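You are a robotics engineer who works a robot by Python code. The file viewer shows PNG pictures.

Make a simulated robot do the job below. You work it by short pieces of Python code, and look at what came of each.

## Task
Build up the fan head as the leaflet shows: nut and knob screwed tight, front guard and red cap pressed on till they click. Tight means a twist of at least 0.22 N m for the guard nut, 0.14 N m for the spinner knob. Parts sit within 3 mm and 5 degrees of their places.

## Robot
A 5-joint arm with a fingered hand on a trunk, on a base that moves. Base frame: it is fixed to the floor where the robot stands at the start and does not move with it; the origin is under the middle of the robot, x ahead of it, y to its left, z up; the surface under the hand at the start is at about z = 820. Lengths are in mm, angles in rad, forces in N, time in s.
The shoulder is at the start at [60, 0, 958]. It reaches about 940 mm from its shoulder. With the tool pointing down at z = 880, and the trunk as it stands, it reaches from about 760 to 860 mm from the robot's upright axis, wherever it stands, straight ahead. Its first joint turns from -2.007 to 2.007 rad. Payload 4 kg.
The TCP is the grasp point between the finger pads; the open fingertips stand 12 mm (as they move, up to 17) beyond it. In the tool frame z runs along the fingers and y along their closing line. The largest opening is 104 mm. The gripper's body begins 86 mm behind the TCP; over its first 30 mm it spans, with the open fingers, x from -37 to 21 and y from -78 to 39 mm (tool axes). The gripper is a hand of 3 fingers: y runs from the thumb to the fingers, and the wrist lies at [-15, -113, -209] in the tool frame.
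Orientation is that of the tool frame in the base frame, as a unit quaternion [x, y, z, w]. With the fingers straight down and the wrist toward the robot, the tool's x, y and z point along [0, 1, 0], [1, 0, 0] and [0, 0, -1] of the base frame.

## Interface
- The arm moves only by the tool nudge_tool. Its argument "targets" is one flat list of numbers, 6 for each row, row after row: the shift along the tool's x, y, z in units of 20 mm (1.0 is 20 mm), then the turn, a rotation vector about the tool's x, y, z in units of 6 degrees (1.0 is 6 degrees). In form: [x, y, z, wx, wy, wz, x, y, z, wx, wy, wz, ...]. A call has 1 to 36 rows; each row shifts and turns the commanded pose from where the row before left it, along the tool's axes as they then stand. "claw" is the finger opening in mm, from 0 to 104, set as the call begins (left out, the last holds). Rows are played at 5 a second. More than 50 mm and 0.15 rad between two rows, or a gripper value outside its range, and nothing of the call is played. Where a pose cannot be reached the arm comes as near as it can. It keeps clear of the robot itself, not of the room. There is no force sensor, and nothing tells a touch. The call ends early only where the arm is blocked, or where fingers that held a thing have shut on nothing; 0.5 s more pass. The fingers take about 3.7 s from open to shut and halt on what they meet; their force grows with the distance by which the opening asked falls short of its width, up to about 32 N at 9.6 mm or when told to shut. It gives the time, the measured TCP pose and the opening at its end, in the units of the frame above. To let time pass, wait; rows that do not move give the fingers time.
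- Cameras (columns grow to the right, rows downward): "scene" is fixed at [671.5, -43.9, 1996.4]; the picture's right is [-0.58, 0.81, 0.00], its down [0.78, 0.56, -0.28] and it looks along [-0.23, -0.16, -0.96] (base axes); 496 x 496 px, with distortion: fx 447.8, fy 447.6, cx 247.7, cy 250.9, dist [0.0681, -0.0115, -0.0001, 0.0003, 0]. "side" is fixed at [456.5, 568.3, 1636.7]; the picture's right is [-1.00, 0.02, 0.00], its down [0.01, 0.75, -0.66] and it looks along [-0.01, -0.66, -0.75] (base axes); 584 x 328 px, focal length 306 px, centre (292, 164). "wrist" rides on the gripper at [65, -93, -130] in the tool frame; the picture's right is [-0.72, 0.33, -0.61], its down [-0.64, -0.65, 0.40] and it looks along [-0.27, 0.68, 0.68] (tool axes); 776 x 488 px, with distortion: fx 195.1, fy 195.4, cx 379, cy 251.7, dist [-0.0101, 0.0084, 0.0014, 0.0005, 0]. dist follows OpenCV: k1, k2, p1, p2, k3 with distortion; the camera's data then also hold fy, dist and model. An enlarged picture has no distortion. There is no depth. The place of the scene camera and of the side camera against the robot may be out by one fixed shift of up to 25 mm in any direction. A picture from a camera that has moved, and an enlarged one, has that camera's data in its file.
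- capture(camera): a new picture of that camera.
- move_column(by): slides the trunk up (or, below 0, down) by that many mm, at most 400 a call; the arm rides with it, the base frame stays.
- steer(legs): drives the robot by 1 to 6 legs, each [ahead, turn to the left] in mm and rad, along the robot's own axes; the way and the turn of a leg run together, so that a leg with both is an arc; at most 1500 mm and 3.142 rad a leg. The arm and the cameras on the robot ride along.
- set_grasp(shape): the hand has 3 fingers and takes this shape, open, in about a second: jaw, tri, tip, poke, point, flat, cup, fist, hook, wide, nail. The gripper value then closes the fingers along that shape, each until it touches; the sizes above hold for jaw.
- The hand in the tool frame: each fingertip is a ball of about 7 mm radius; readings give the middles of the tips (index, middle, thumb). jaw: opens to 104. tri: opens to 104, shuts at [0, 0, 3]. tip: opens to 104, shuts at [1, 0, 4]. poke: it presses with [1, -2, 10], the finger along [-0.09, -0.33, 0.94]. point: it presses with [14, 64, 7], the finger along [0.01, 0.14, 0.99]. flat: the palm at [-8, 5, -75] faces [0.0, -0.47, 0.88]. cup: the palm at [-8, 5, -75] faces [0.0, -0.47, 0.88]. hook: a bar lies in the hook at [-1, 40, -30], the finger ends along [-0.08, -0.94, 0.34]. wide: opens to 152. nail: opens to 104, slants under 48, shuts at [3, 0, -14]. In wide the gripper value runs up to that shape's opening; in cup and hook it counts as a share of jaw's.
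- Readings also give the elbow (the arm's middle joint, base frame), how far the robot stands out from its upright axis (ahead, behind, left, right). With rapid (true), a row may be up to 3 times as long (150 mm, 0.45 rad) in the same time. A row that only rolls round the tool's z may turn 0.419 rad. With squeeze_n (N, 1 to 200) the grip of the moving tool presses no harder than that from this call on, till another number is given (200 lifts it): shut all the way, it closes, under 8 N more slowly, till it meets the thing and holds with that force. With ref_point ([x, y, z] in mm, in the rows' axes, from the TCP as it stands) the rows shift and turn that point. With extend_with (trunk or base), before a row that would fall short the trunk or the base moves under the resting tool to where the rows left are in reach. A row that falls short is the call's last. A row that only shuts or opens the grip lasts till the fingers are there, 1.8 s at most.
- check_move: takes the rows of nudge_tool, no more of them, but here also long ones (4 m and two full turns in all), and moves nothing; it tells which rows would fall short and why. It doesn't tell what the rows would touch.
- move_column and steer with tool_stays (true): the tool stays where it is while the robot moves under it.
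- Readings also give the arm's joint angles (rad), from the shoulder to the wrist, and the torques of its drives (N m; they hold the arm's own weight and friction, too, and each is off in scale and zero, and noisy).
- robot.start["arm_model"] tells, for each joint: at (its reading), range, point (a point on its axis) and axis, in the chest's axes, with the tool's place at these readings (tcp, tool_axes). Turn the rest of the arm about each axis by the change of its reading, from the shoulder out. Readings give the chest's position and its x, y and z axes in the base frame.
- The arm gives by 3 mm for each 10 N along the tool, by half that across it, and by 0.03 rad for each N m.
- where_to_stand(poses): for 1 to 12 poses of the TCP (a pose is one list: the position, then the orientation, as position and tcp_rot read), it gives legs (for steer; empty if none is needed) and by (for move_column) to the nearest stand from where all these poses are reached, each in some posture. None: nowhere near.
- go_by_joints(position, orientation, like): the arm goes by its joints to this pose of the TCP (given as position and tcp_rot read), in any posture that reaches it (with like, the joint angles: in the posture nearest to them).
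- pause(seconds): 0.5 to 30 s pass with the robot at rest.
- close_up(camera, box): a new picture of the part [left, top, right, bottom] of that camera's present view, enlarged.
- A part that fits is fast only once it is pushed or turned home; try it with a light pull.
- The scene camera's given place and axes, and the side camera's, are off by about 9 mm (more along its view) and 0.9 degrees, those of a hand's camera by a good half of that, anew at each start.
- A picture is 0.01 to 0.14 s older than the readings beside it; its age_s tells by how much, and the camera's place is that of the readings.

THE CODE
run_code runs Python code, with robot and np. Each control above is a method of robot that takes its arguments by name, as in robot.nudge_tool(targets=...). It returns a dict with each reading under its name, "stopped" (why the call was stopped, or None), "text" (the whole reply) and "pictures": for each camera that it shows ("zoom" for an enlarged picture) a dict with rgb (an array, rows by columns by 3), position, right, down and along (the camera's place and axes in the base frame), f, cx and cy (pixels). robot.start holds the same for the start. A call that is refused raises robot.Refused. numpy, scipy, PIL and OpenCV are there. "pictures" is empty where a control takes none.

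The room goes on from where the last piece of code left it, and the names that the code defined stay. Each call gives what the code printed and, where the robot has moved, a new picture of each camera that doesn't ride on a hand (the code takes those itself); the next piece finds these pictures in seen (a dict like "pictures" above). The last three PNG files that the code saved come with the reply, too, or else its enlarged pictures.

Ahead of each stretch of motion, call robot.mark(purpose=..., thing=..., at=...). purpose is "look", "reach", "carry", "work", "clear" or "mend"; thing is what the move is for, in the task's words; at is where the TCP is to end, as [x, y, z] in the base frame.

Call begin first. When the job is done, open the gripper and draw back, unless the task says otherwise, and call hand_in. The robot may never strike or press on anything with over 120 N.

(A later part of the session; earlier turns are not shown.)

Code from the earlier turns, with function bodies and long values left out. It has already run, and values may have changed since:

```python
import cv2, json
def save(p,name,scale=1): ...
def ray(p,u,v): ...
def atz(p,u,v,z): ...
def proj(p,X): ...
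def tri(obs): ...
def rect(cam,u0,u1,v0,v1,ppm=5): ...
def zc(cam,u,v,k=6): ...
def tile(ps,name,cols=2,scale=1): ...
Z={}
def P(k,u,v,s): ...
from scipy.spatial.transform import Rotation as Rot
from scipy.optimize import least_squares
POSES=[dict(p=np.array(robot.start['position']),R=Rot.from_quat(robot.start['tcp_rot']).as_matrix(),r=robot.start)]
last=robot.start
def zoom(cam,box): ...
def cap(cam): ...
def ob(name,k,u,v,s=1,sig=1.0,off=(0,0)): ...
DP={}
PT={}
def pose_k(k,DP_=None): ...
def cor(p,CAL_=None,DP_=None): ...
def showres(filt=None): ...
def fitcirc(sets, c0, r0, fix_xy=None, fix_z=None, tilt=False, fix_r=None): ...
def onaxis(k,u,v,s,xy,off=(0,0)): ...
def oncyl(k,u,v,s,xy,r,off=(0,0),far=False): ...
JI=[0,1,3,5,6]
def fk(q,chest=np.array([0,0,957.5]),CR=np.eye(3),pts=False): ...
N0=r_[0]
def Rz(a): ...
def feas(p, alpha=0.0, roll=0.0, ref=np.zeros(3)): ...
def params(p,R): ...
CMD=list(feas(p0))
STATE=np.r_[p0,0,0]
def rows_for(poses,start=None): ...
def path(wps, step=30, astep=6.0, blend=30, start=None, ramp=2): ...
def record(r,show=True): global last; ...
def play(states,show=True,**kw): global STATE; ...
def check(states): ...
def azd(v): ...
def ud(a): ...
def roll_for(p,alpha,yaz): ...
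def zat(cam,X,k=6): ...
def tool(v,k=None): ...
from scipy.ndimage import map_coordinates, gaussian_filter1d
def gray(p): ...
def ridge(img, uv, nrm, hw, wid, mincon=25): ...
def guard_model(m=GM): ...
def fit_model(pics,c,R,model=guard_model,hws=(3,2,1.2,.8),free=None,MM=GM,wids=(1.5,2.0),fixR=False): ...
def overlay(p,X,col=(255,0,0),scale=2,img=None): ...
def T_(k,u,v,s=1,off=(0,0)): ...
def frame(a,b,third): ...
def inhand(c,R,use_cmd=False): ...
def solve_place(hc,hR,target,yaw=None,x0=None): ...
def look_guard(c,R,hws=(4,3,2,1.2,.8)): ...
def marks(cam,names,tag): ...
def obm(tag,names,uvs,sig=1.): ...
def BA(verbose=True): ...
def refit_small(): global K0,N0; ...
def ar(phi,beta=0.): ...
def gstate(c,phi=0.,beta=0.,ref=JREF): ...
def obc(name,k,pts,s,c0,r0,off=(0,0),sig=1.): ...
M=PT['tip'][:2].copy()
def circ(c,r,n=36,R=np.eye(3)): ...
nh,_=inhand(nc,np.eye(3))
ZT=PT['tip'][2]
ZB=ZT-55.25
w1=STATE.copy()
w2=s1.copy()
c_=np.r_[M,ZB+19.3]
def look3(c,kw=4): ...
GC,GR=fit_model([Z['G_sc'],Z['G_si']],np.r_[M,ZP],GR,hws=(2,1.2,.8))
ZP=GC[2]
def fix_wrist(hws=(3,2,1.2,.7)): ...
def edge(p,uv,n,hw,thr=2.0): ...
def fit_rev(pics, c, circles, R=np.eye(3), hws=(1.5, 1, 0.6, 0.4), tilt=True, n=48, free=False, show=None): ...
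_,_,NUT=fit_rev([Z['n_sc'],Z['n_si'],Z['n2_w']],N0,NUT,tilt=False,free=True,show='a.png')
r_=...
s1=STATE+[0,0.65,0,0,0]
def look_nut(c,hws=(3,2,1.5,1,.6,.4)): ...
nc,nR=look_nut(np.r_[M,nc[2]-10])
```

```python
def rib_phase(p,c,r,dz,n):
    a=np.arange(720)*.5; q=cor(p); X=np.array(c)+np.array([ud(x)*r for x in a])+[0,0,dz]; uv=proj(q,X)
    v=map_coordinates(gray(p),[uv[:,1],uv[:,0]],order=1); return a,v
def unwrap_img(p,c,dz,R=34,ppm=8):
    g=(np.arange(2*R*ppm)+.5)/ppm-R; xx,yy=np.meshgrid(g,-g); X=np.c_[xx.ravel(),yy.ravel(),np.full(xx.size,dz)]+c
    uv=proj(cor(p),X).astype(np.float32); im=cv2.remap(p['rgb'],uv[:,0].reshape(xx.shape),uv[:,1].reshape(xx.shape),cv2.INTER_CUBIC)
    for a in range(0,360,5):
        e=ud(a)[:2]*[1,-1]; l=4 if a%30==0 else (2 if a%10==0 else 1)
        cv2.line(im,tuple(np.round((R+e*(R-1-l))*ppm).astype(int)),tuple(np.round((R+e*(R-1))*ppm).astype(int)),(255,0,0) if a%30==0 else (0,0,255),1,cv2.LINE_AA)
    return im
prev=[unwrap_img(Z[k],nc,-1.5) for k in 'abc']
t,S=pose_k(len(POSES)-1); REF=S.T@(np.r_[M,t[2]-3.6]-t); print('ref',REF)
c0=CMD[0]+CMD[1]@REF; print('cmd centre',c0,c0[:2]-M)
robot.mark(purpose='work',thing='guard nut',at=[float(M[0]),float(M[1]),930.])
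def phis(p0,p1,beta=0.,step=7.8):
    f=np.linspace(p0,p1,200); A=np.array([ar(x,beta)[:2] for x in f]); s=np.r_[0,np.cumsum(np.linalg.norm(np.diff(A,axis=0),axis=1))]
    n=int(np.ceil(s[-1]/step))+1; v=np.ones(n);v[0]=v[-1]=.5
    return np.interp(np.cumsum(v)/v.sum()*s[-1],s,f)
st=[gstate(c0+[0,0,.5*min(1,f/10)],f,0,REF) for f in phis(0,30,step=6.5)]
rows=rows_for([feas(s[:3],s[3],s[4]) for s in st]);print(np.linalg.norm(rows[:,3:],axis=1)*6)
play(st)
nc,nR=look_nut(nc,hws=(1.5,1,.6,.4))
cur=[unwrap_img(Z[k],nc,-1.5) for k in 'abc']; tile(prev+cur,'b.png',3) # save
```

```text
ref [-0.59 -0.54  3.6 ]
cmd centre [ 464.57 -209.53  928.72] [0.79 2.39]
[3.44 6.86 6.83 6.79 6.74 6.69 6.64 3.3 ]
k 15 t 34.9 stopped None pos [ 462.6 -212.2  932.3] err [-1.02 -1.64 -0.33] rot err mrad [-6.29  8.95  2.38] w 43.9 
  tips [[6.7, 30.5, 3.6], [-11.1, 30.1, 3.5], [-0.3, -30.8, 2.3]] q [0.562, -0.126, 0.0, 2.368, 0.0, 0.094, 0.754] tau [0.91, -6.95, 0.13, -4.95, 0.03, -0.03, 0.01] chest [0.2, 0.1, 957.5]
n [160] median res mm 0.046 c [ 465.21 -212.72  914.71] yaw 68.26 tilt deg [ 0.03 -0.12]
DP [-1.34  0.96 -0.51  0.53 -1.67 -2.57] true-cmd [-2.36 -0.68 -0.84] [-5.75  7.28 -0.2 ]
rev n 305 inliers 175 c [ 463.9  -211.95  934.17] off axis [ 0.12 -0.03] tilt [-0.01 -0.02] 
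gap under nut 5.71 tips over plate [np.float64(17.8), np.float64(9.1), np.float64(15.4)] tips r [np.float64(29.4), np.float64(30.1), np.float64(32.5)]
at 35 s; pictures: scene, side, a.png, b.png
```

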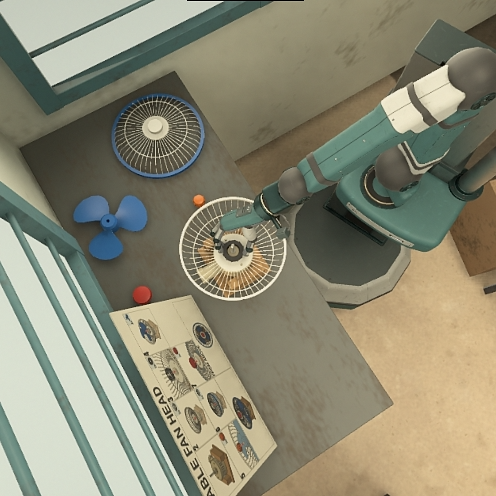

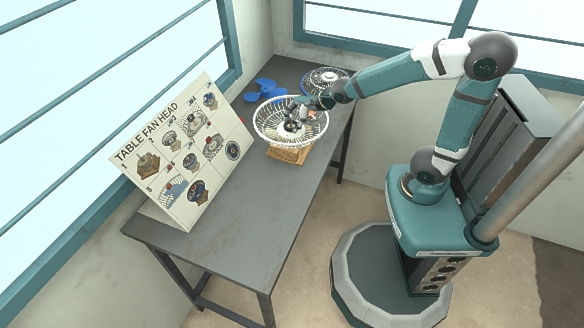

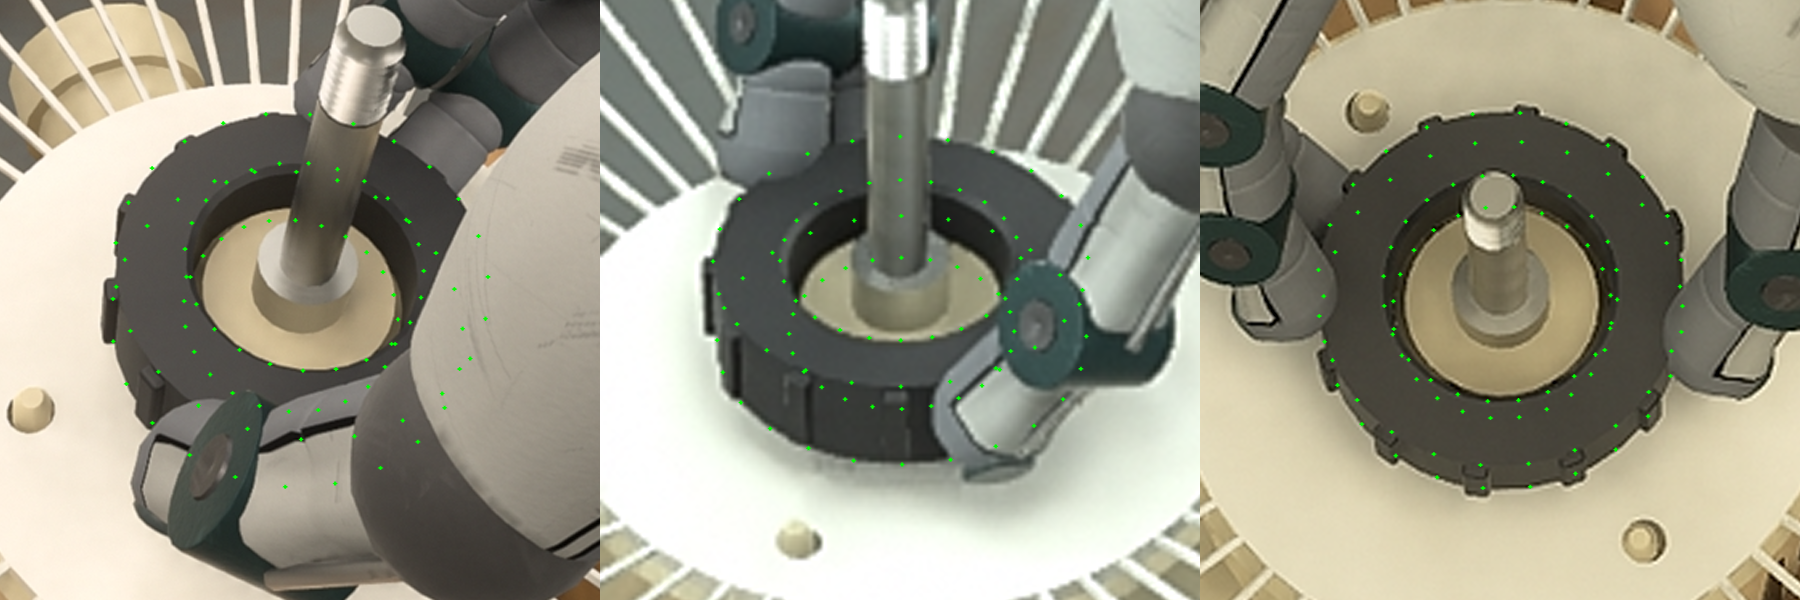

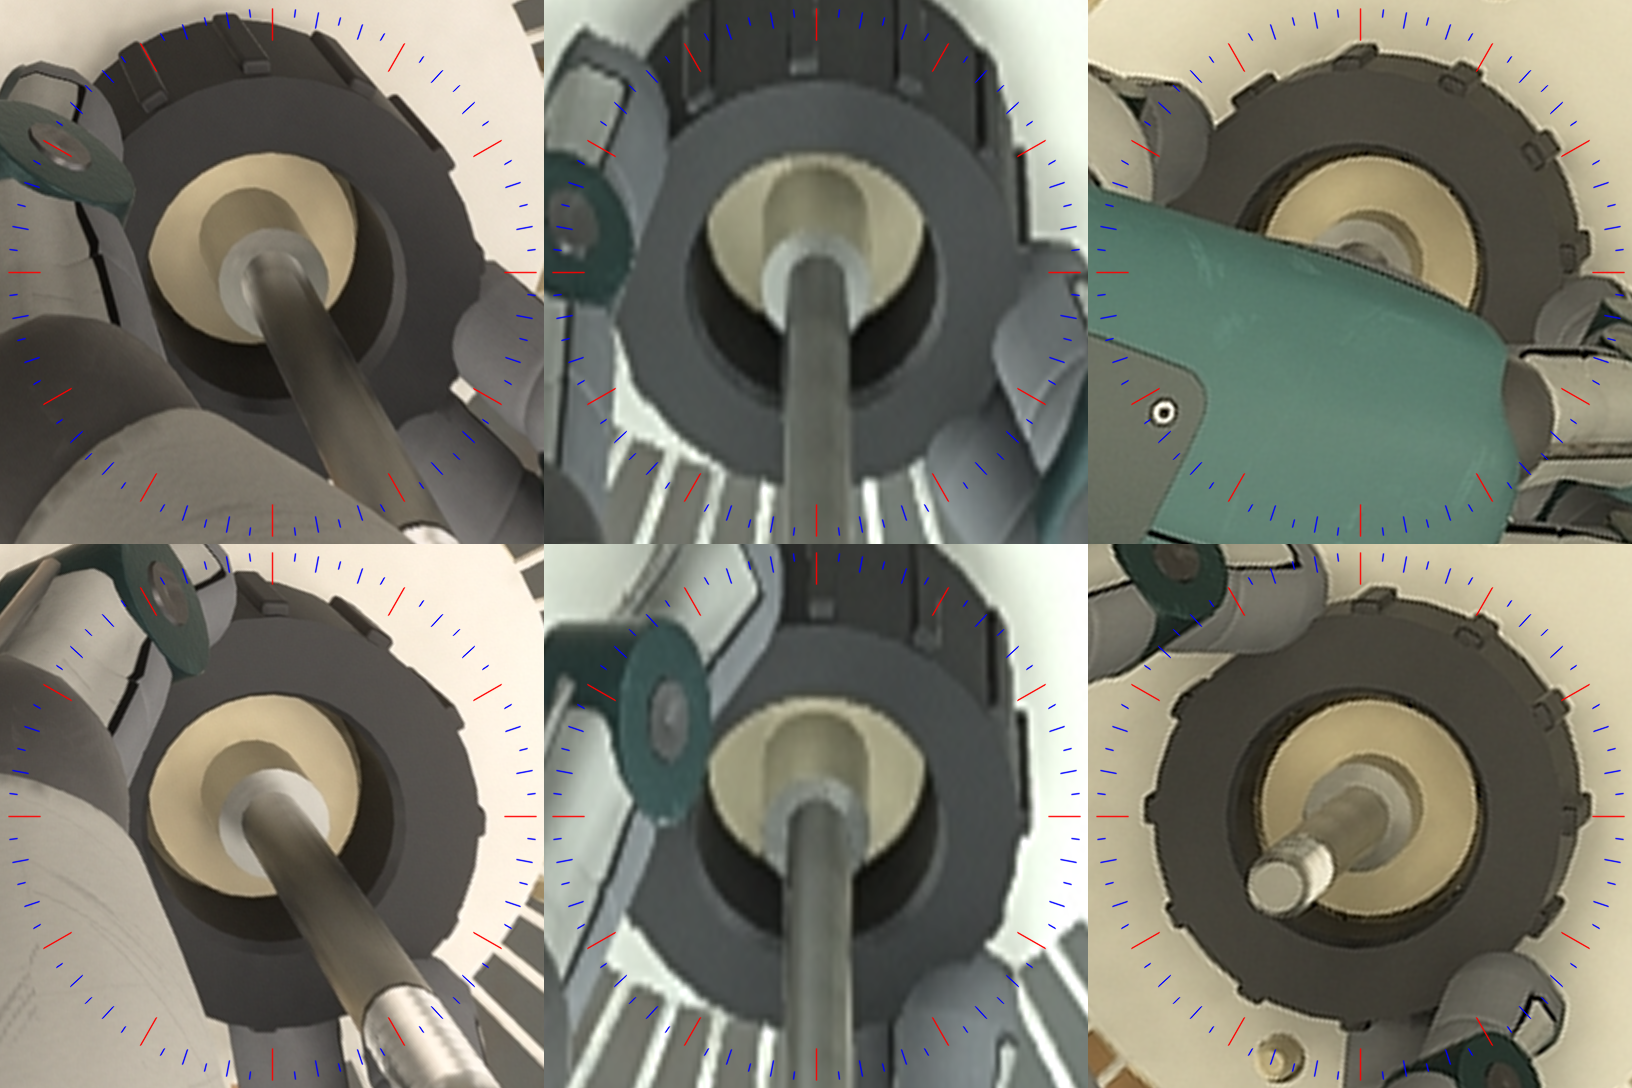

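```python
OFF=np.array([2.0,1.1,0.4]); REF=np.array([-1.5,-0.3,3.4])
def stroke(zc_,f_from,f0,f1,beta,open_w,shut_w,sq,ref,dz=0.,show=False,step=7.6,b_from=None):
    c=np.r_[M,zc_]+OFF
    if f_from is not None:
        ff=phis(f_from,f0,beta); st=np.array([gstate(c,f,beta,ref) for f in ff])
        d=STATE-gstate(c,f_from,beta,ref); st=st+np.linspace(1,0,len(st)+1)[1:,None]*d
        r=play([STATE]+list(st),claw=open_w,show=False)
        if r['stopped']: return False
    st=[gstate(c-[0,0,dz*(f-f0)/(f1-f0)],f,beta,ref) for f in phis(f0,f1,beta,step)]
    r=play([STATE]+st,claw=shut_w,squeeze_n=sq,show=show)
    return not r['stopped']
check([gstate(np.r_[M,ZP+14]+OFF,f,0,REF) for f in list(phis(30,-36))+list(phis(-36,36))])
ok=stroke(ZP+14.6,30,-36,36,0,60,42,10,REF,dz=.4,show=True)
k=len(POSES)-2; print(POSES[k]['p']-POSES[k]['cmd'][0],POSES[k]['r']['time'],POSES[k]['r']['width'],POSES[k]['r']['joint torques'])
prev=cur; nc,nR=look_nut(nc-[0,0,.6],hws=(1.5,1,.6,.4))
cur=[unwrap_img(Z[k],nc,-1.5) for k in 'abc']; tile(prev+cur,'b.png',3) # save
```

```text
29 rows: every row is in reach
fingertips at the last pose, as now bent (base frame): [[482.0, -238.0, 932.0], [469.0, -243.0, 922.0], [456.0, -184.0, 930.0]]
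k 17 t 44.0 stopped None pos [ 464.8 -213.7  931.7] err [-0.35 -2.33 -0.73] rot err mrad [-3.83  4.07  1.13] w 44.2 
  tips [[6.6, 28.8, 4.3], [-11.1, 28.8, 2.6], [-0.1, -30.8, 2.7]] q [0.565, -0.133, 0.0, 2.424, 0.0, -0.016, 0.871] tau [0.26, -7.47, -0.05, -6.64, 0.01, -0.57, 0.14] chest [-0.0, -0.1, 957.5]
[ 0.45 -0.58 -0.97] 39.5 61.5 [0.24, -6.97, 0.14, -6.65, 0.03, -0.72, 0.1]
n [151] median res mm 0.044 c [ 463.98 -213.15  913.53] yaw 68.17 tilt deg [-0.03 -0.07]
DP [-0.09  1.37  0.67  1.37 -0.62 -1.  ] true-cmd [-0.44 -0.96 -0.06] [-2.46  3.45  0.13]
rev n 306 inliers 185 c [ 463.9  -211.95  933.8 ] off axis [ 0.12 -0.03] tilt [ 0.38 -0.33] 
gap under nut 5.34 tips over plate [np.float64(18.6), np.float64(9.6), np.float64(15.9)] tips r [np.float64(30.7), np.float64(30.3), np.float64(30.2)]
at 44 s; pictures: scene, side, a.png, b.png
```

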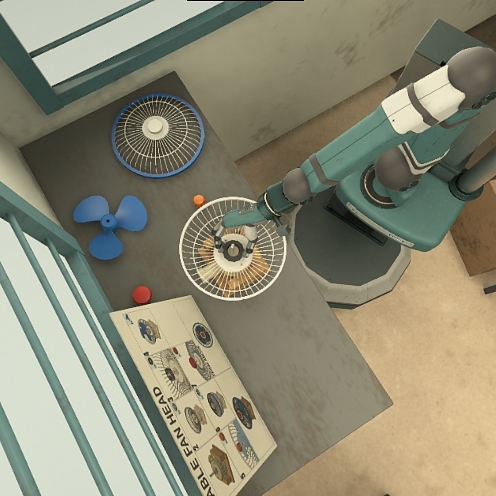

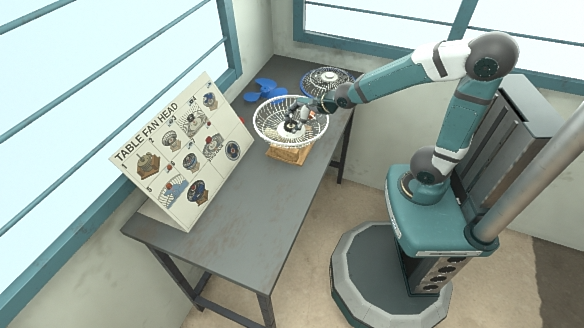

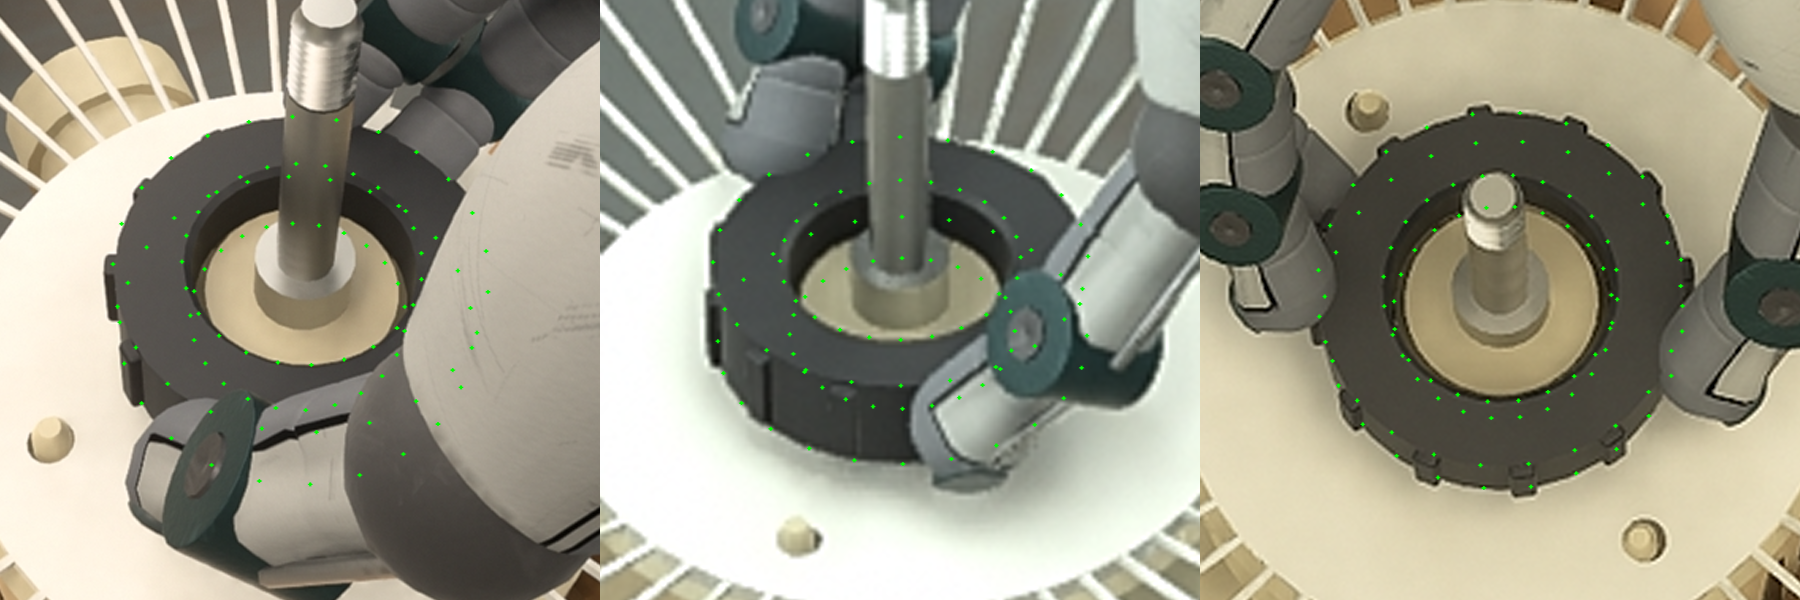

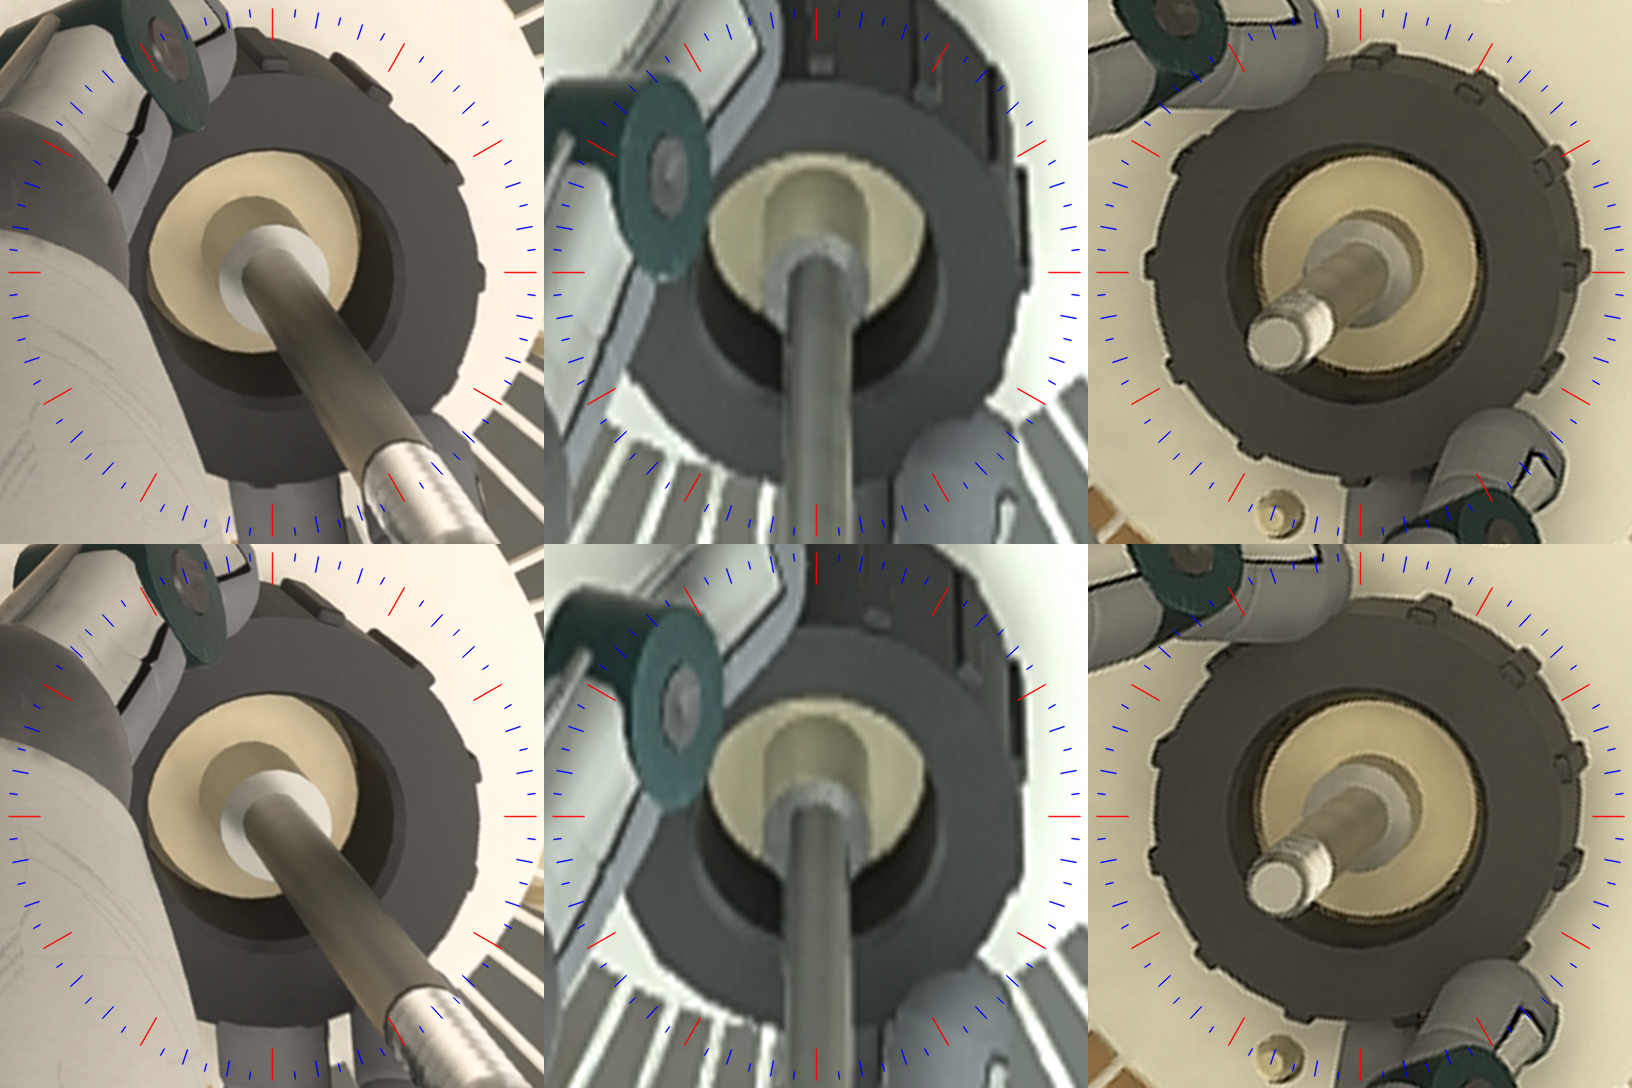

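```python
def nut_phase(p,c):
    a=np.arange(-50,75,.5); a=np.r_[a,np.arange(150,262,.5)]; q=cor(p); out=0
    for aa,dz in ((a[a<100],-12.5),(a[a>100],-2.)):
        X=np.array(c)+np.array([ud(x)*26.2 for x in aa])+[0,0,dz]; uv=proj(q,X); v=-map_coordinates(gray(p),[uv[:,1],uv[:,0]],order=1)
        v=v-gaussian_filter1d(v,30); out=out+(v*np.hanning(len(v))*np.exp(1j*12*np.radians(aa))).sum()
    return round(float(np.degrees(np.angle(out))/12%30),1)
print('phase',nut_phase(Z['c'],nc))
OFF=np.array([1.0,1.1,0.4])
for i in range(3):
    ok=stroke(ZP+14.3,36,-36,36,-1,60,42,10,REF,dz=.5)
    nc,nR=look_nut(nc-[0,0,.5],hws=(1.5,1,.6,.4)); print('phase',nut_phase(Z['c'],nc),last['joint torques'],last['time'])
    if not ok: break
# save
```

```text
phase 12.5
n [158] median res mm 0.054 c [ 463.79 -212.7   913.98] yaw 68.19 tilt deg [-0.   -0.08]
DP [ 0.09  0.92  0.22  1.22 -1.12 -1.41] true-cmd [ 0.66 -1.07  1.08] [-3.34 -3.06 -1.84]
rev n 293 inliers 189 c [ 463.87 -211.98  933.28] off axis [ 0.09 -0.06] tilt [ 0.36 -0.39] 
gap under nut 4.82 tips over plate [np.float64(20.9), np.float64(10.0), np.float64(16.0)] tips r [np.float64(30.0), np.float64(30.4), np.float64(30.4)]
phase 26.8 [1.47, -7.25, 0.3, -5.93, 0.01, -0.42, 0.11] 52.8
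n [157] median res mm 0.039 c [ 464.79 -212.32  914.48] yaw 68.23 tilt deg [-0.04 -0.12]
DP [-0.9   0.55 -0.28  0.44 -0.46 -2.12] true-cmd [-0.73 -0.24  1.98] [-2.86 -2.15 -0.06]
rev n 291 inliers 173 c [ 463.89 -211.97  932.89] off axis [ 0.11 -0.05] tilt [ 0.46 -0.48] 
gap under nut 4.43 tips over plate [np.float64(20.4), np.float64(10.6), np.float64(16.9)] tips r [np.float64(29.6), np.float64(30.1), np.float64(29.9)]
phase 12.7 [0.52, -7.16, 0.13, -6.76, 0.02, -0.66, 0.12] 61.3
n [154] median res mm 0.043 c [ 463.99 -213.24  915.1 ] yaw 68.12 tilt deg [ 0.08 -0.07]
DP [-0.14  1.46 -0.9   1.28 -2.59 -0.15] true-cmd [ 0.93 -0.03  0.57] [-5.24 -4.25 -1.54]
rev n 291 inliers 187 c [ 463.9  -211.98  932.54] off axis [ 0.11 -0.06] tilt [ 0.55 -0.33] 
gap under nut 4.08 tips over plate [np.float64(18.6), np.float64(11.0), np.float64(15.9)] tips r [np.float64(27.2), np.float64(29.4), np.float64(31.0)]
phase 28.0 [1.26, -5.7, 0.08, -4.73, 0.03, 0.12, -0.05] 69.8
at 70 s; pictures: scene, side, a.png
```

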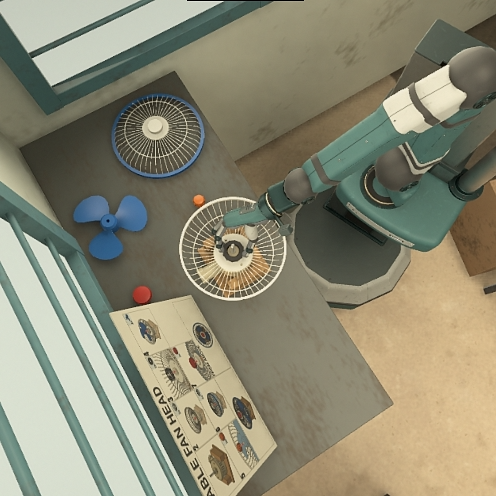

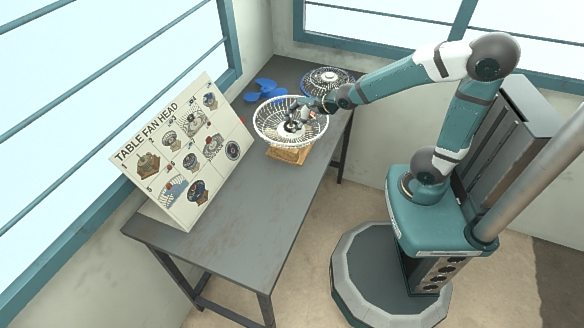

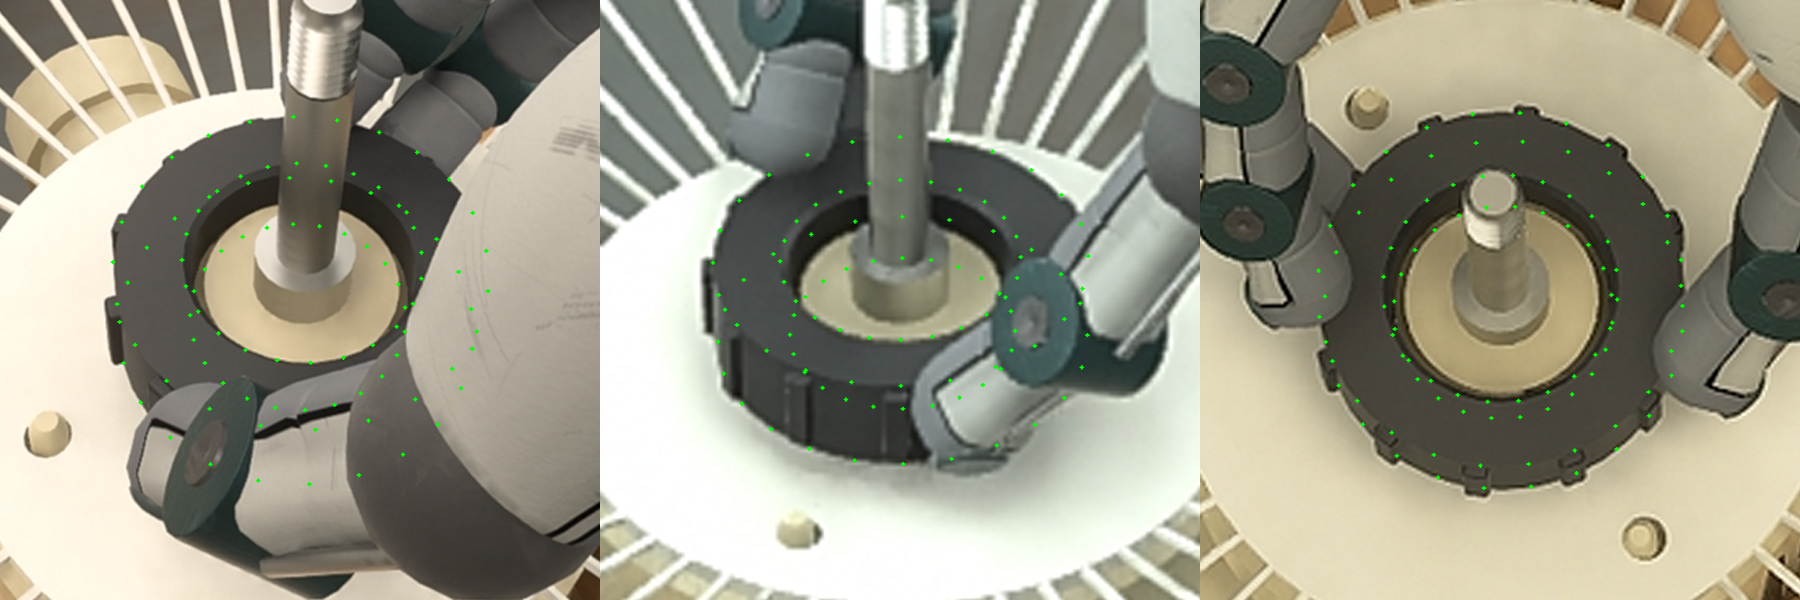

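```python
import io,contextlib
def quiet(f,*a,**k):
    b=io.StringIO()
    with contextlib.redirect_stdout(b): r=f(*a,**k)
    print(b.getvalue().strip().split('\n')[-1]); return r
ph=nut_phase(Z['c'],nc)
for i,(h,b) in enumerate([(12.6,-2),(12.4,-2),(12.3,-2),(12.2,-2),(11.7,-3),(11.6,-3)]):
    ok=stroke(ZP+h,36,-36,36,b,60,42,10,REF,dz=.5)
    nc,nR=quiet(look_nut,nc-[0,0,.4],hws=(1.5,1,.6,.4)); p2=nut_phase(Z['c'],nc); d=60+(ph-p2)%30; ph=p2
    print('  turned',round(d,1),'off',nc[:2]-M,last['joint torques'],last['time'],last['width'])
    if not ok or not 66<d<80: break
# save
```

```text
gap under nut 3.6 tips over plate [np.float64(19.7), np.float64(9.2), np.float64(14.4)] tips r [np.float64(30.2), np.float64(31.3), np.float64(28.6)]
  turned 75.1 off [ 0.08 -0.06] [0.84, -6.02, 0.27, -5.82, 0.05, -0.34, 0.07] 78.4 44.3
gap under nut 3.2 tips over plate [np.float64(19.6), np.float64(10.6), np.float64(14.8)] tips r [np.float64(28.4), np.float64(29.5), np.float64(30.1)]
  turned 74.7 off [ 0.1  -0.06] [1.93, -5.9, 0.09, -4.05, 0.05, 0.43, -0.14] 87.0 43.7
gap under nut 2.82 tips over plate [np.float64(20.5), np.float64(11.7), np.float64(17.5)] tips r [np.float64(26.8), np.float64(30.4), np.float64(31.0)]
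  turned 68.3 off [ 0.08 -0.05] [0.22, -4.93, 0.02, -4.5, 0.01, -0.06, 0.02] 95.6 42.4
gap under nut 2.42 tips over plate [np.float64(19.7), np.float64(10.8), np.float64(15.2)] tips r [np.float64(25.7), np.float64(30.5), np.float64(29.5)]
  turned 75.5 off [ 0.09 -0.03] [1.42, -5.67, 0.23, -5.14, 0.05, 0.03, -0.03] 104.1 43.3
gap under nut 2.06 tips over plate [np.float64(21.1), np.float64(11.2), np.float64(15.9)] tips r [np.float64(23.7), np.float64(30.8), np.float64(31.6)]
  turned 67.7 off [ 0.13 -0.01] [0.74, -4.85, 0.04, -4.92, 0.0, -0.15, 0.03] 112.9 40.5
gap under nut 1.73 tips over plate [np.float64(21.4), np.float64(11.5), np.float64(16.3)] tips r [np.float64(25.5), np.float64(29.9), np.float64(31.4)]
  turned 66.2 off [0.12 0.02] [-0.72, -4.55, 0.17, -5.12, 0.01, -0.14, 0.04] 121.5 43.7
at 122 s; pictures: scene, side, a.png
```

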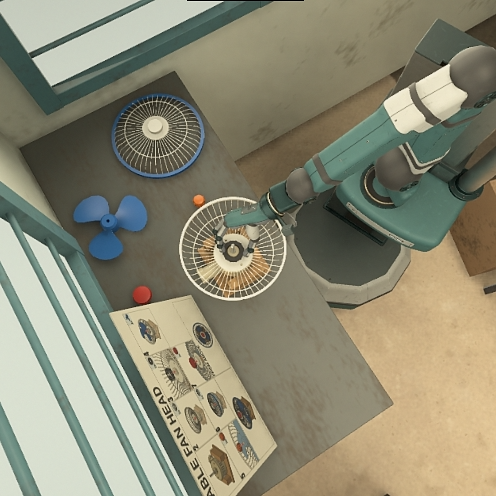

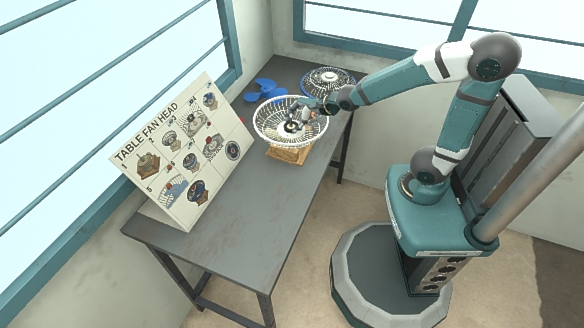

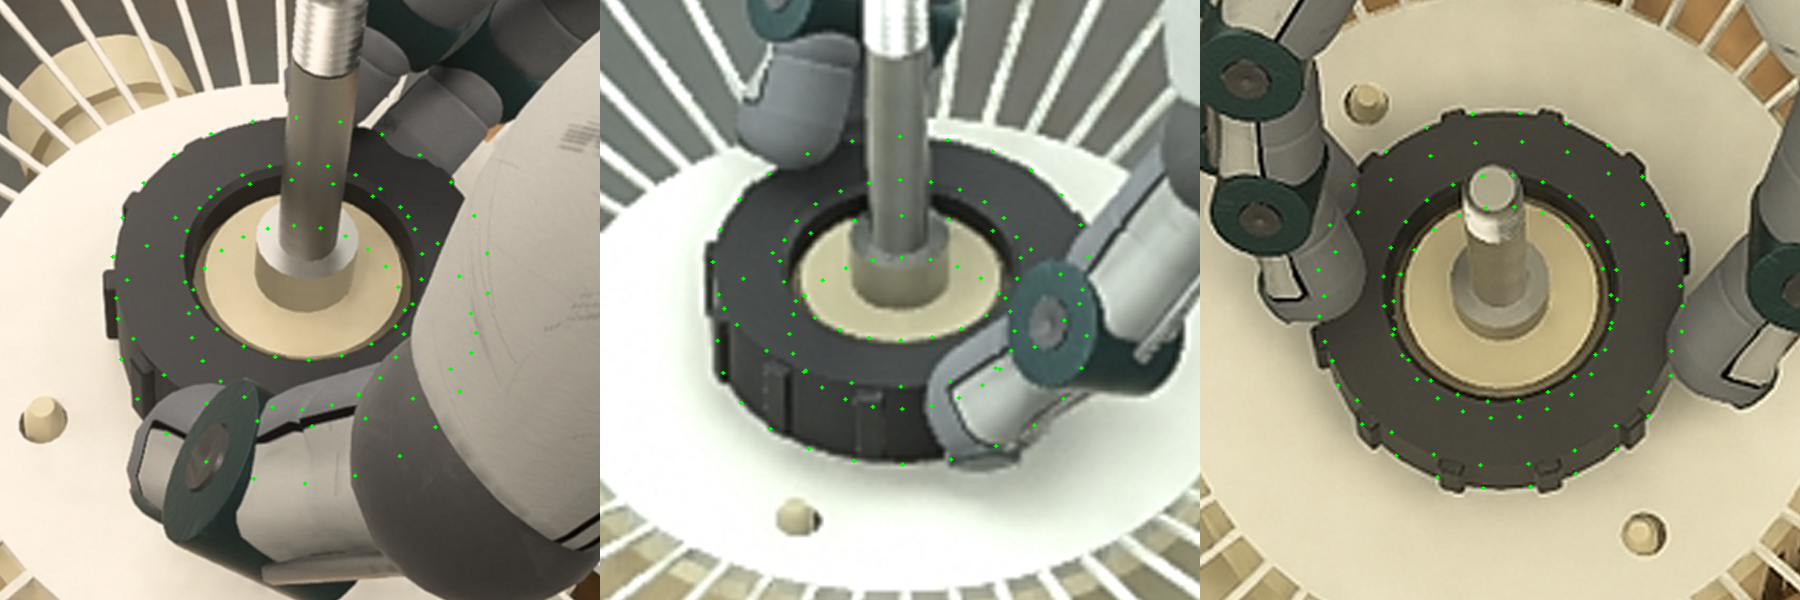

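```python
for k in range(13,len(POSES)):
    P_=POSES[k]; q=[P_['r']['joint angles'][j] for j in JI]
    print(k,P_['p']-P_['cmd'][0],fk(q)[0]-P_['cmd'][0],Rot.from_matrix(P_['R']@P_['cmd'][1].T).as_rotvec()*1000,[P_['r']['joint torques'][j] for j in JI],P_['r']['width'],[round((P_['p']+P_['R']@f)[2]-ZP,1) for f in P_['r']['fingertips']])
```

```text
13 [-1.73 -1.06 -0.02] [-0.24 -2.21  1.17] [-3.76  2.45  0.97] [0.33, -9.03, -7.21, -0.49, 0.1] 44.2 [np.float64(25.0), np.float64(25.9), np.float64(27.3)]
14 [-0.13 -2.11  1.68] [-0.6  -1.53  1.25] [-4.47 -0.29  0.74] [0.31, -7.62, -4.95, 0.24, 0.04] 43.8 [np.float64(15.2), np.float64(16.2), np.float64(17.4)]
15 [-1.02 -1.64 -0.33] [-0.32 -1.82  0.9 ] [-6.29  8.95  2.38] [0.91, -6.95, -4.95, -0.03, 0.01] 43.9 [np.float64(18.3), np.float64(9.7), np.float64(15.9)]
16 [ 0.45 -0.58 -0.97] [-0.31 -0.54 -1.6 ] [-1.69  3.92  0.69] [0.24, -6.97, -6.65, -0.72, 0.1] 61.5 [np.float64(8.9), np.float64(18.8), np.float64(13.2)]
17 [-0.35 -2.33 -0.73] [-0.87 -1.4  -0.23] [-3.83  4.07  1.13] [0.26, -7.47, -6.64, -0.57, 0.14] 44.2 [np.float64(17.9), np.float64(9.0), np.float64(15.2)]
18 [-1.35 -0.67  0.13] [-0.96 -1.25  0.39] [-3.02  2.88  1.05] [0.3, -6.71, -6.92, -0.58, 0.13] 61.1 [np.float64(10.2), np.float64(20.1), np.float64(13.8)]
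19 [ 0.57 -1.99  0.86] [ 0.29 -1.7   0.98] [-4.56 -1.94 -0.42] [1.47, -7.25, -5.93, -0.42, 0.11] 43.9 [np.float64(20.7), np.float64(9.8), np.float64(15.8)]
20 [-1.25 -1.57  1.13] [-1.43 -1.18  0.59] [-5.78 -0.57  0.6 ] [0.14, -6.14, -6.6, -0.73, 0.09] 59.1 [np.float64(11.8), np.float64(20.9), np.float64(14.2)]
21 [ 0.17 -0.79  2.26] [-0.3  -0.78  0.72] [-3.3  -1.69  2.06] [0.52, -7.16, -6.76, -0.66, 0.12] 44.1 [np.float64(20.7), np.float64(10.9), np.float64(17.2)]
22 [ 0.25 -1.77  1.03] [-0.   -1.77  1.03] [-5.78 -0.57  0.6 ] [0.22, -7.32, -6.79, -0.69, 0.17] 60.7 [np.float64(11.2), np.float64(21.1), np.float64(14.5)]
23 [ 1.07 -1.49  1.46] [ 0.06 -1.55  1.54] [-6.52 -1.67 -1.38] [1.26, -5.7, -4.73, 0.12, -0.05] 43.5 [np.float64(19.5), np.float64(11.9), np.float64(16.8)]
24 [-0.15  0.33  1.82] [-0.7  -0.76  0.94] [-0.43  4.48  2.55] [0.27, -6.76, -6.66, -0.73, 0.04] 59.4 [np.float64(11.4), np.float64(21.3), np.float64(13.3)]
25 [-0.31 -1.54  1.76] [-1.02 -1.05  1.93] [-6.67 -3.57 -1.04] [0.84, -6.02, -5.82, -0.34, 0.07] 44.3 [np.float64(19.7), np.float64(9.3), np.float64(14.4)]
26 [-0.15 -0.27 -0.28] [-0.37 -0.14  0.81] [-3.21  1.04  2.07] [0.18, -7.37, -6.74, -0.71, 0.11] 60.5 [np.float64(8.6), np.float64(19.0), np.float64(11.1)]
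27 [ 0.29 -1.24  2.46] [-0.28 -1.03  2.3 ] [-2.82  3.63  2.55] [1.93, -5.9, -4.05, 0.43, -0.14] 43.7 [np.float64(19.3), np.float64(10.3), np.float64(14.6)]
28 [-1.35 -1.57  2.62] [-0.68 -0.84  2.04] [-2.71  0.68  0.6 ] [0.29, -7.02, -6.85, -0.62, 0.16] 61.1 [np.float64(12.4), np.float64(21.8), np.float64(12.3)]
29 [-1.11 -0.84  4.56] [ 0.03 -0.2   4.42] [-6.56  2.93  1.32] [0.22, -4.93, -4.5, -0.06, 0.02] 42.4 [np.float64(20.6), np.float64(11.7), np.float64(17.6)]
30 [-1.45 -0.67  1.82] [-1.2  -0.75  2.07] [-4.16 -3.11  3.3 ] [0.24, -7.18, -6.68, -0.72, 0.07] 61.3 [np.float64(10.7), np.float64(21.4), np.float64(12.2)]
31 [-0.61  0.56  3.56] [-0.64  0.3   4.08] [-7.28 -3.65  0.83] [1.42, -5.67, -5.14, 0.03, -0.03] 43.3 [np.float64(20.3), np.float64(11.4), np.float64(15.7)]
32 [0.15 0.33 2.32] [-0.83 -0.31  1.64] [-4.38  0.95  3.43] [0.23, -6.9, -6.5, -0.75, 0.11] 61.6 [np.float64(11.7), np.float64(20.7), np.float64(12.5)]
33 [-0.59  0.51  4.66] [-0.85 -0.89  3.89] [-2.08  0.13  1.27] [0.74, -4.85, -4.92, -0.15, 0.03] 40.5 [np.float64(21.6), np.float64(11.7), np.float64(16.4)]
34 [-0.25 -0.17  3.82] [-0.23 -0.51  3.83] [-4.23  0.09  0.75] [0.4, -7.31, -6.4, -0.67, 0.13] 61.2 [np.float64(13.2), np.float64(22.1), np.float64(13.7)]
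35 [-0.69 -0.59  4.26] [-0.74 -0.9   5.06] [-0.85  0.26 -2.46] [-0.72, -4.55, -5.12, -0.14, 0.04] 43.7 [np.float64(21.0), np.float64(11.1), np.float64(16.0)]
at 122 s; pictures: none, as the robot has not moved
```

```python
def est():
    k=len(POSES)-1; P_=POSES[k]
    if k in DP: return pose_k(k)
    a,R=fk([P_['r']['joint angles'][j] for j in JI],chest=np.array([0,0,P_['r']['chest position'][2]]))
    return (a+P_['p'])/2,Rot.from_matrix([R,P_['R']]).mean().as_matrix()
def shift(d):
    global STATE
    CMD[0]=CMD[0]+d; STATE=STATE+np.r_[d,0,0]
def sync(g=1.,gr=.5):
    t,R=est(); d=(t-CMD[0])*g; shift(d); CMD[1]=Rot.from_rotvec(gr*Rot.from_matrix(R@CMD[1].T).as_rotvec()).as_matrix()@CMD[1]; return d
def play(states,show=True,hold=0,**kw):
    global STATE
    poses=[feas(s[:3],s[3],s[4]) for s in states]; rows=rows_for(poses) if poses else np.zeros((0,6))
    rows=np.r_[np.zeros((hold,6)),rows]
    r=robot.nudge_tool(targets=[float(x) for x in rows.ravel()],**kw)
    if poses: CMD[0],CMD[1]=poses[-1]; STATE=np.array(states[-1],float)
    record(r,show)
    if r['stopped']: print(r['text'])
    return r
def stroke(zc_,f_from,f0,f1,beta,open_w,shut_w,sq,ref,dz=0.,show=False,step=7.6):
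    c=np.r_[M,zc_]
    if f_from is not None:
        ff=phis(f_from,f0,beta,7.5); st=np.array([gstate(c,f,beta,ref) for f in ff])
        d=STATE-gstate(c,f_from,beta,ref); st=st+np.linspace(1,0,len(st)+1)[1:,None]*d
        r=play(st,hold=1,claw=open_w,show=False)
        if r['stopped']: return False
        print('  drift',sync(.8,.3))
    st=[gstate(c-[0,0,dz*(f-f0)/(f1-f0)],f,beta,ref) for f in phis(f0,f1,beta,step)]
    r=play(st,hold=1,claw=shut_w,squeeze_n=sq,show=show)
    return not r['stopped']
shift(np.array([-.5,-.3,3.9]))
ff=36
for i,(h,b,f) in enumerate([(11.4,-2,30),(11.3,-2,30),(11.1,-2,28)]):
    ok=stroke(ZP+h,ff,-f,f,b,60,42,10,REF,dz=0); ff=f
    nc,nR=quiet(look_nut,nc-[0,0,.35],hws=(1.5,1,.6,.4)); p2=nut_phase(Z['c'],nc); d=45+(ph-p2-45)%30; ph=p2
    print('  turned',round(d,1),'of',round(-2*ar(f,b)[2],1),'off',nc[:2]-M,last['joint torques'],last['time'],last['width'])
    if not ok or not 55<d<72: break
# save
```

```text
drift [-0.31  0.05 -0.5 ]
gap under nut 1.41 tips over plate [np.float64(14.8), np.float64(6.4), np.float64(10.1)] tips r [np.float64(30.7), np.float64(31.9), np.float64(30.2)]
  turned 71.1 of 65.1 off [0.17 0.03] [2.66, -7.25, 0.31, -4.97, 0.02, -0.09, -0.07] 129.7 44.5
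  drift [ 0.15  0.7  -0.6 ]
gap under nut 1.07 tips over plate [np.float64(14.4), np.float64(6.2), np.float64(10.0)] tips r [np.float64(30.7), np.float64(30.5), np.float64(31.4)]
  turned 66.6 of 65.1 off [0.17 0.04] [2.0, -7.51, 0.08, -5.15, 0.01, -0.25, 0.03] 137.7 43.5
  drift [ 0.29 -0.03  0.27]
gap under nut 0.73 tips over plate [np.float64(15.4), np.float64(6.4), np.float64(10.8)] tips r [np.float64(30.9), np.float64(32.9), np.float64(27.8)]
  turned 61.8 of 61.8 off [0.16 0.01] [1.48, -7.3, 0.04, -4.98, 0.02, -0.07, -0.04] 145.3 43.9
at 145 s; pictures: scene, side, a.png
```

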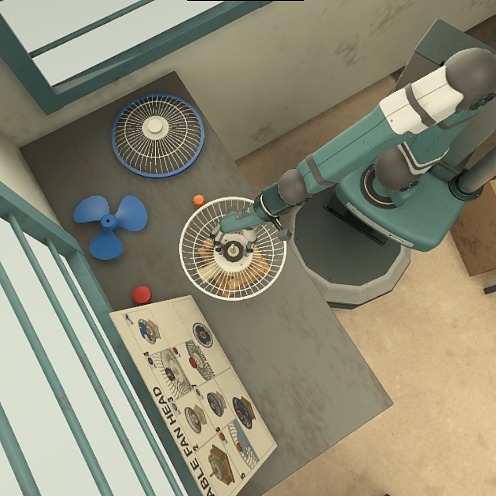

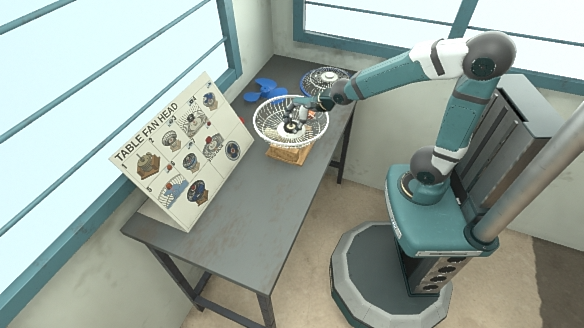

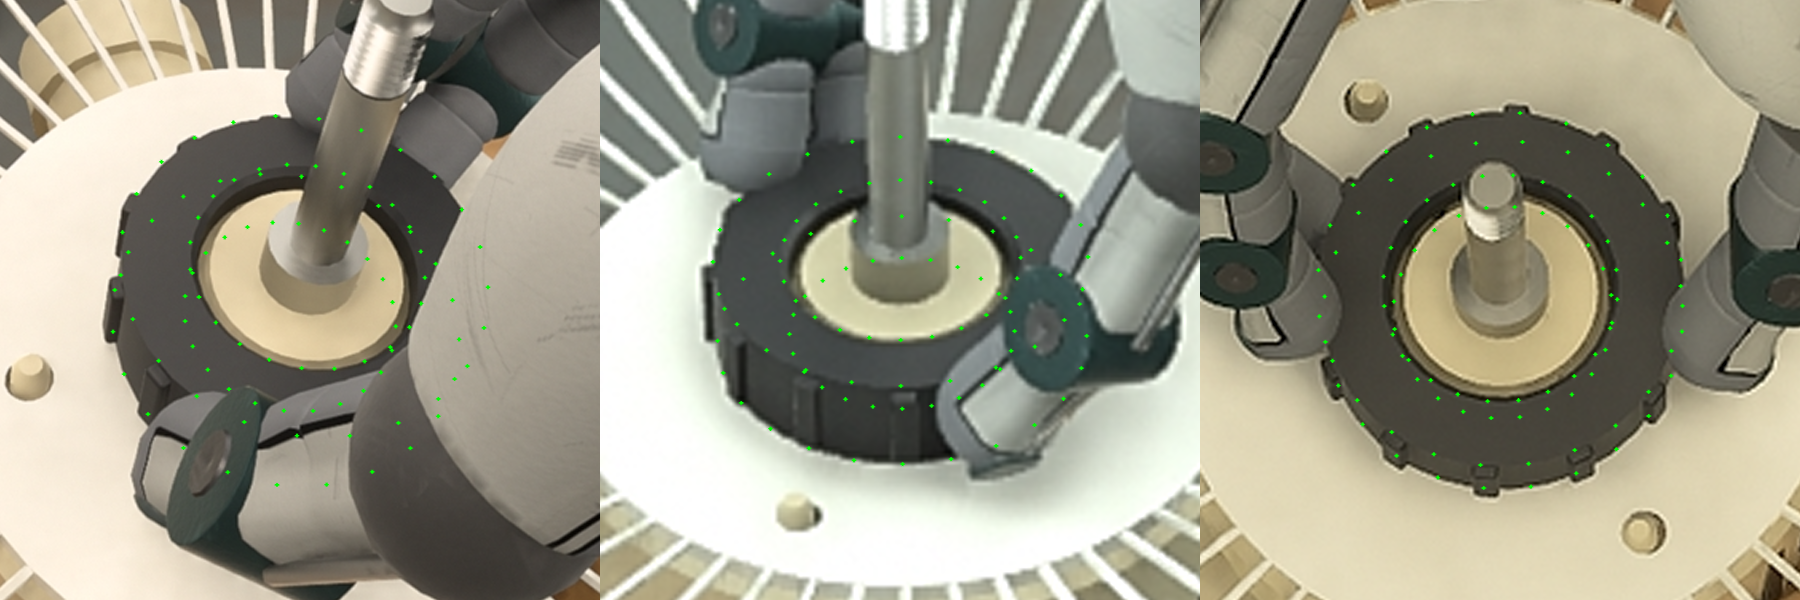

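```python
for i,(h,b,f) in enumerate([(11.7,-2,28),(11.2,-2,24)]):
    ok=stroke(ZP+h,ff,-f,f,b,60,42,10,REF,dz=0); ff=f; exp=-2*ar(f,b)[2]
    nc,nR=look_nut(nc-[0,0,.3],hws=(1.5,1,.6,.4)); p2=nut_phase(Z['c'],nc); d=exp+6-(exp+6-(ph-p2))%30; ph=p2
    print('  turned',round(d,1),'of',round(exp,1),'phase',ph,'off',nc[:2]-M,last['joint torques'],last['time'],last['width'])
    if not ok or d<exp-6: break
# save
```

```text
drift [ 0.07  0.7  -0.3 ]
n [154] median res mm 0.044 c [ 464.04 -213.73  915.09] yaw 68.1 tilt deg [ 0.02 -0.11]
DP [-0.17  1.96 -0.89  0.67 -1.56  0.24] true-cmd [0.41 2.35 0.3 ] [-1.48 -3.89  1.89]
rev n 299 inliers 171 c [ 463.94 -211.87  928.94] off axis [0.16 0.05] tilt [ 0.59 -0.42] 
gap under nut 0.48 tips over plate [np.float64(16.0), np.float64(9.0), np.float64(11.7)] tips r [np.float64(26.3), np.float64(29.5), np.float64(31.6)]
  turned 60.4 of 61.8 phase 0.6 off [0.16 0.05] [2.01, -6.8, 0.11, -5.3, 0.02, -0.06, -0.07] 152.7 43.5
  drift [-0.52  0.04 -0.02]
n [162] median res mm 0.045 c [ 464.49 -213.14  914.99] yaw 68.19 tilt deg [ 0.02 -0.16]
DP [-0.61  1.39 -0.79 -0.29 -1.53 -1.44] true-cmd [1.13 1.36 0.19] [-1.6  -1.96 -2.03]
rev n 304 inliers 183 c [ 463.93 -211.96  928.52] off axis [ 0.15 -0.04] tilt [ 0.8  -0.66] 
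gap under nut 0.06 tips over plate [np.float64(15.0), np.float64(8.1), np.float64(11.4)] tips r [np.float64(28.7), np.float64(29.8), np.float64(30.7)]
  turned 55.2 of 54.8 phase 5.4 off [ 0.15 -0.04] [1.76, -6.98, 0.13, -5.56, 0.03, -0.26, 0.02] 160.1 43.5
at 160 s; pictures: scene, side, a.png
```

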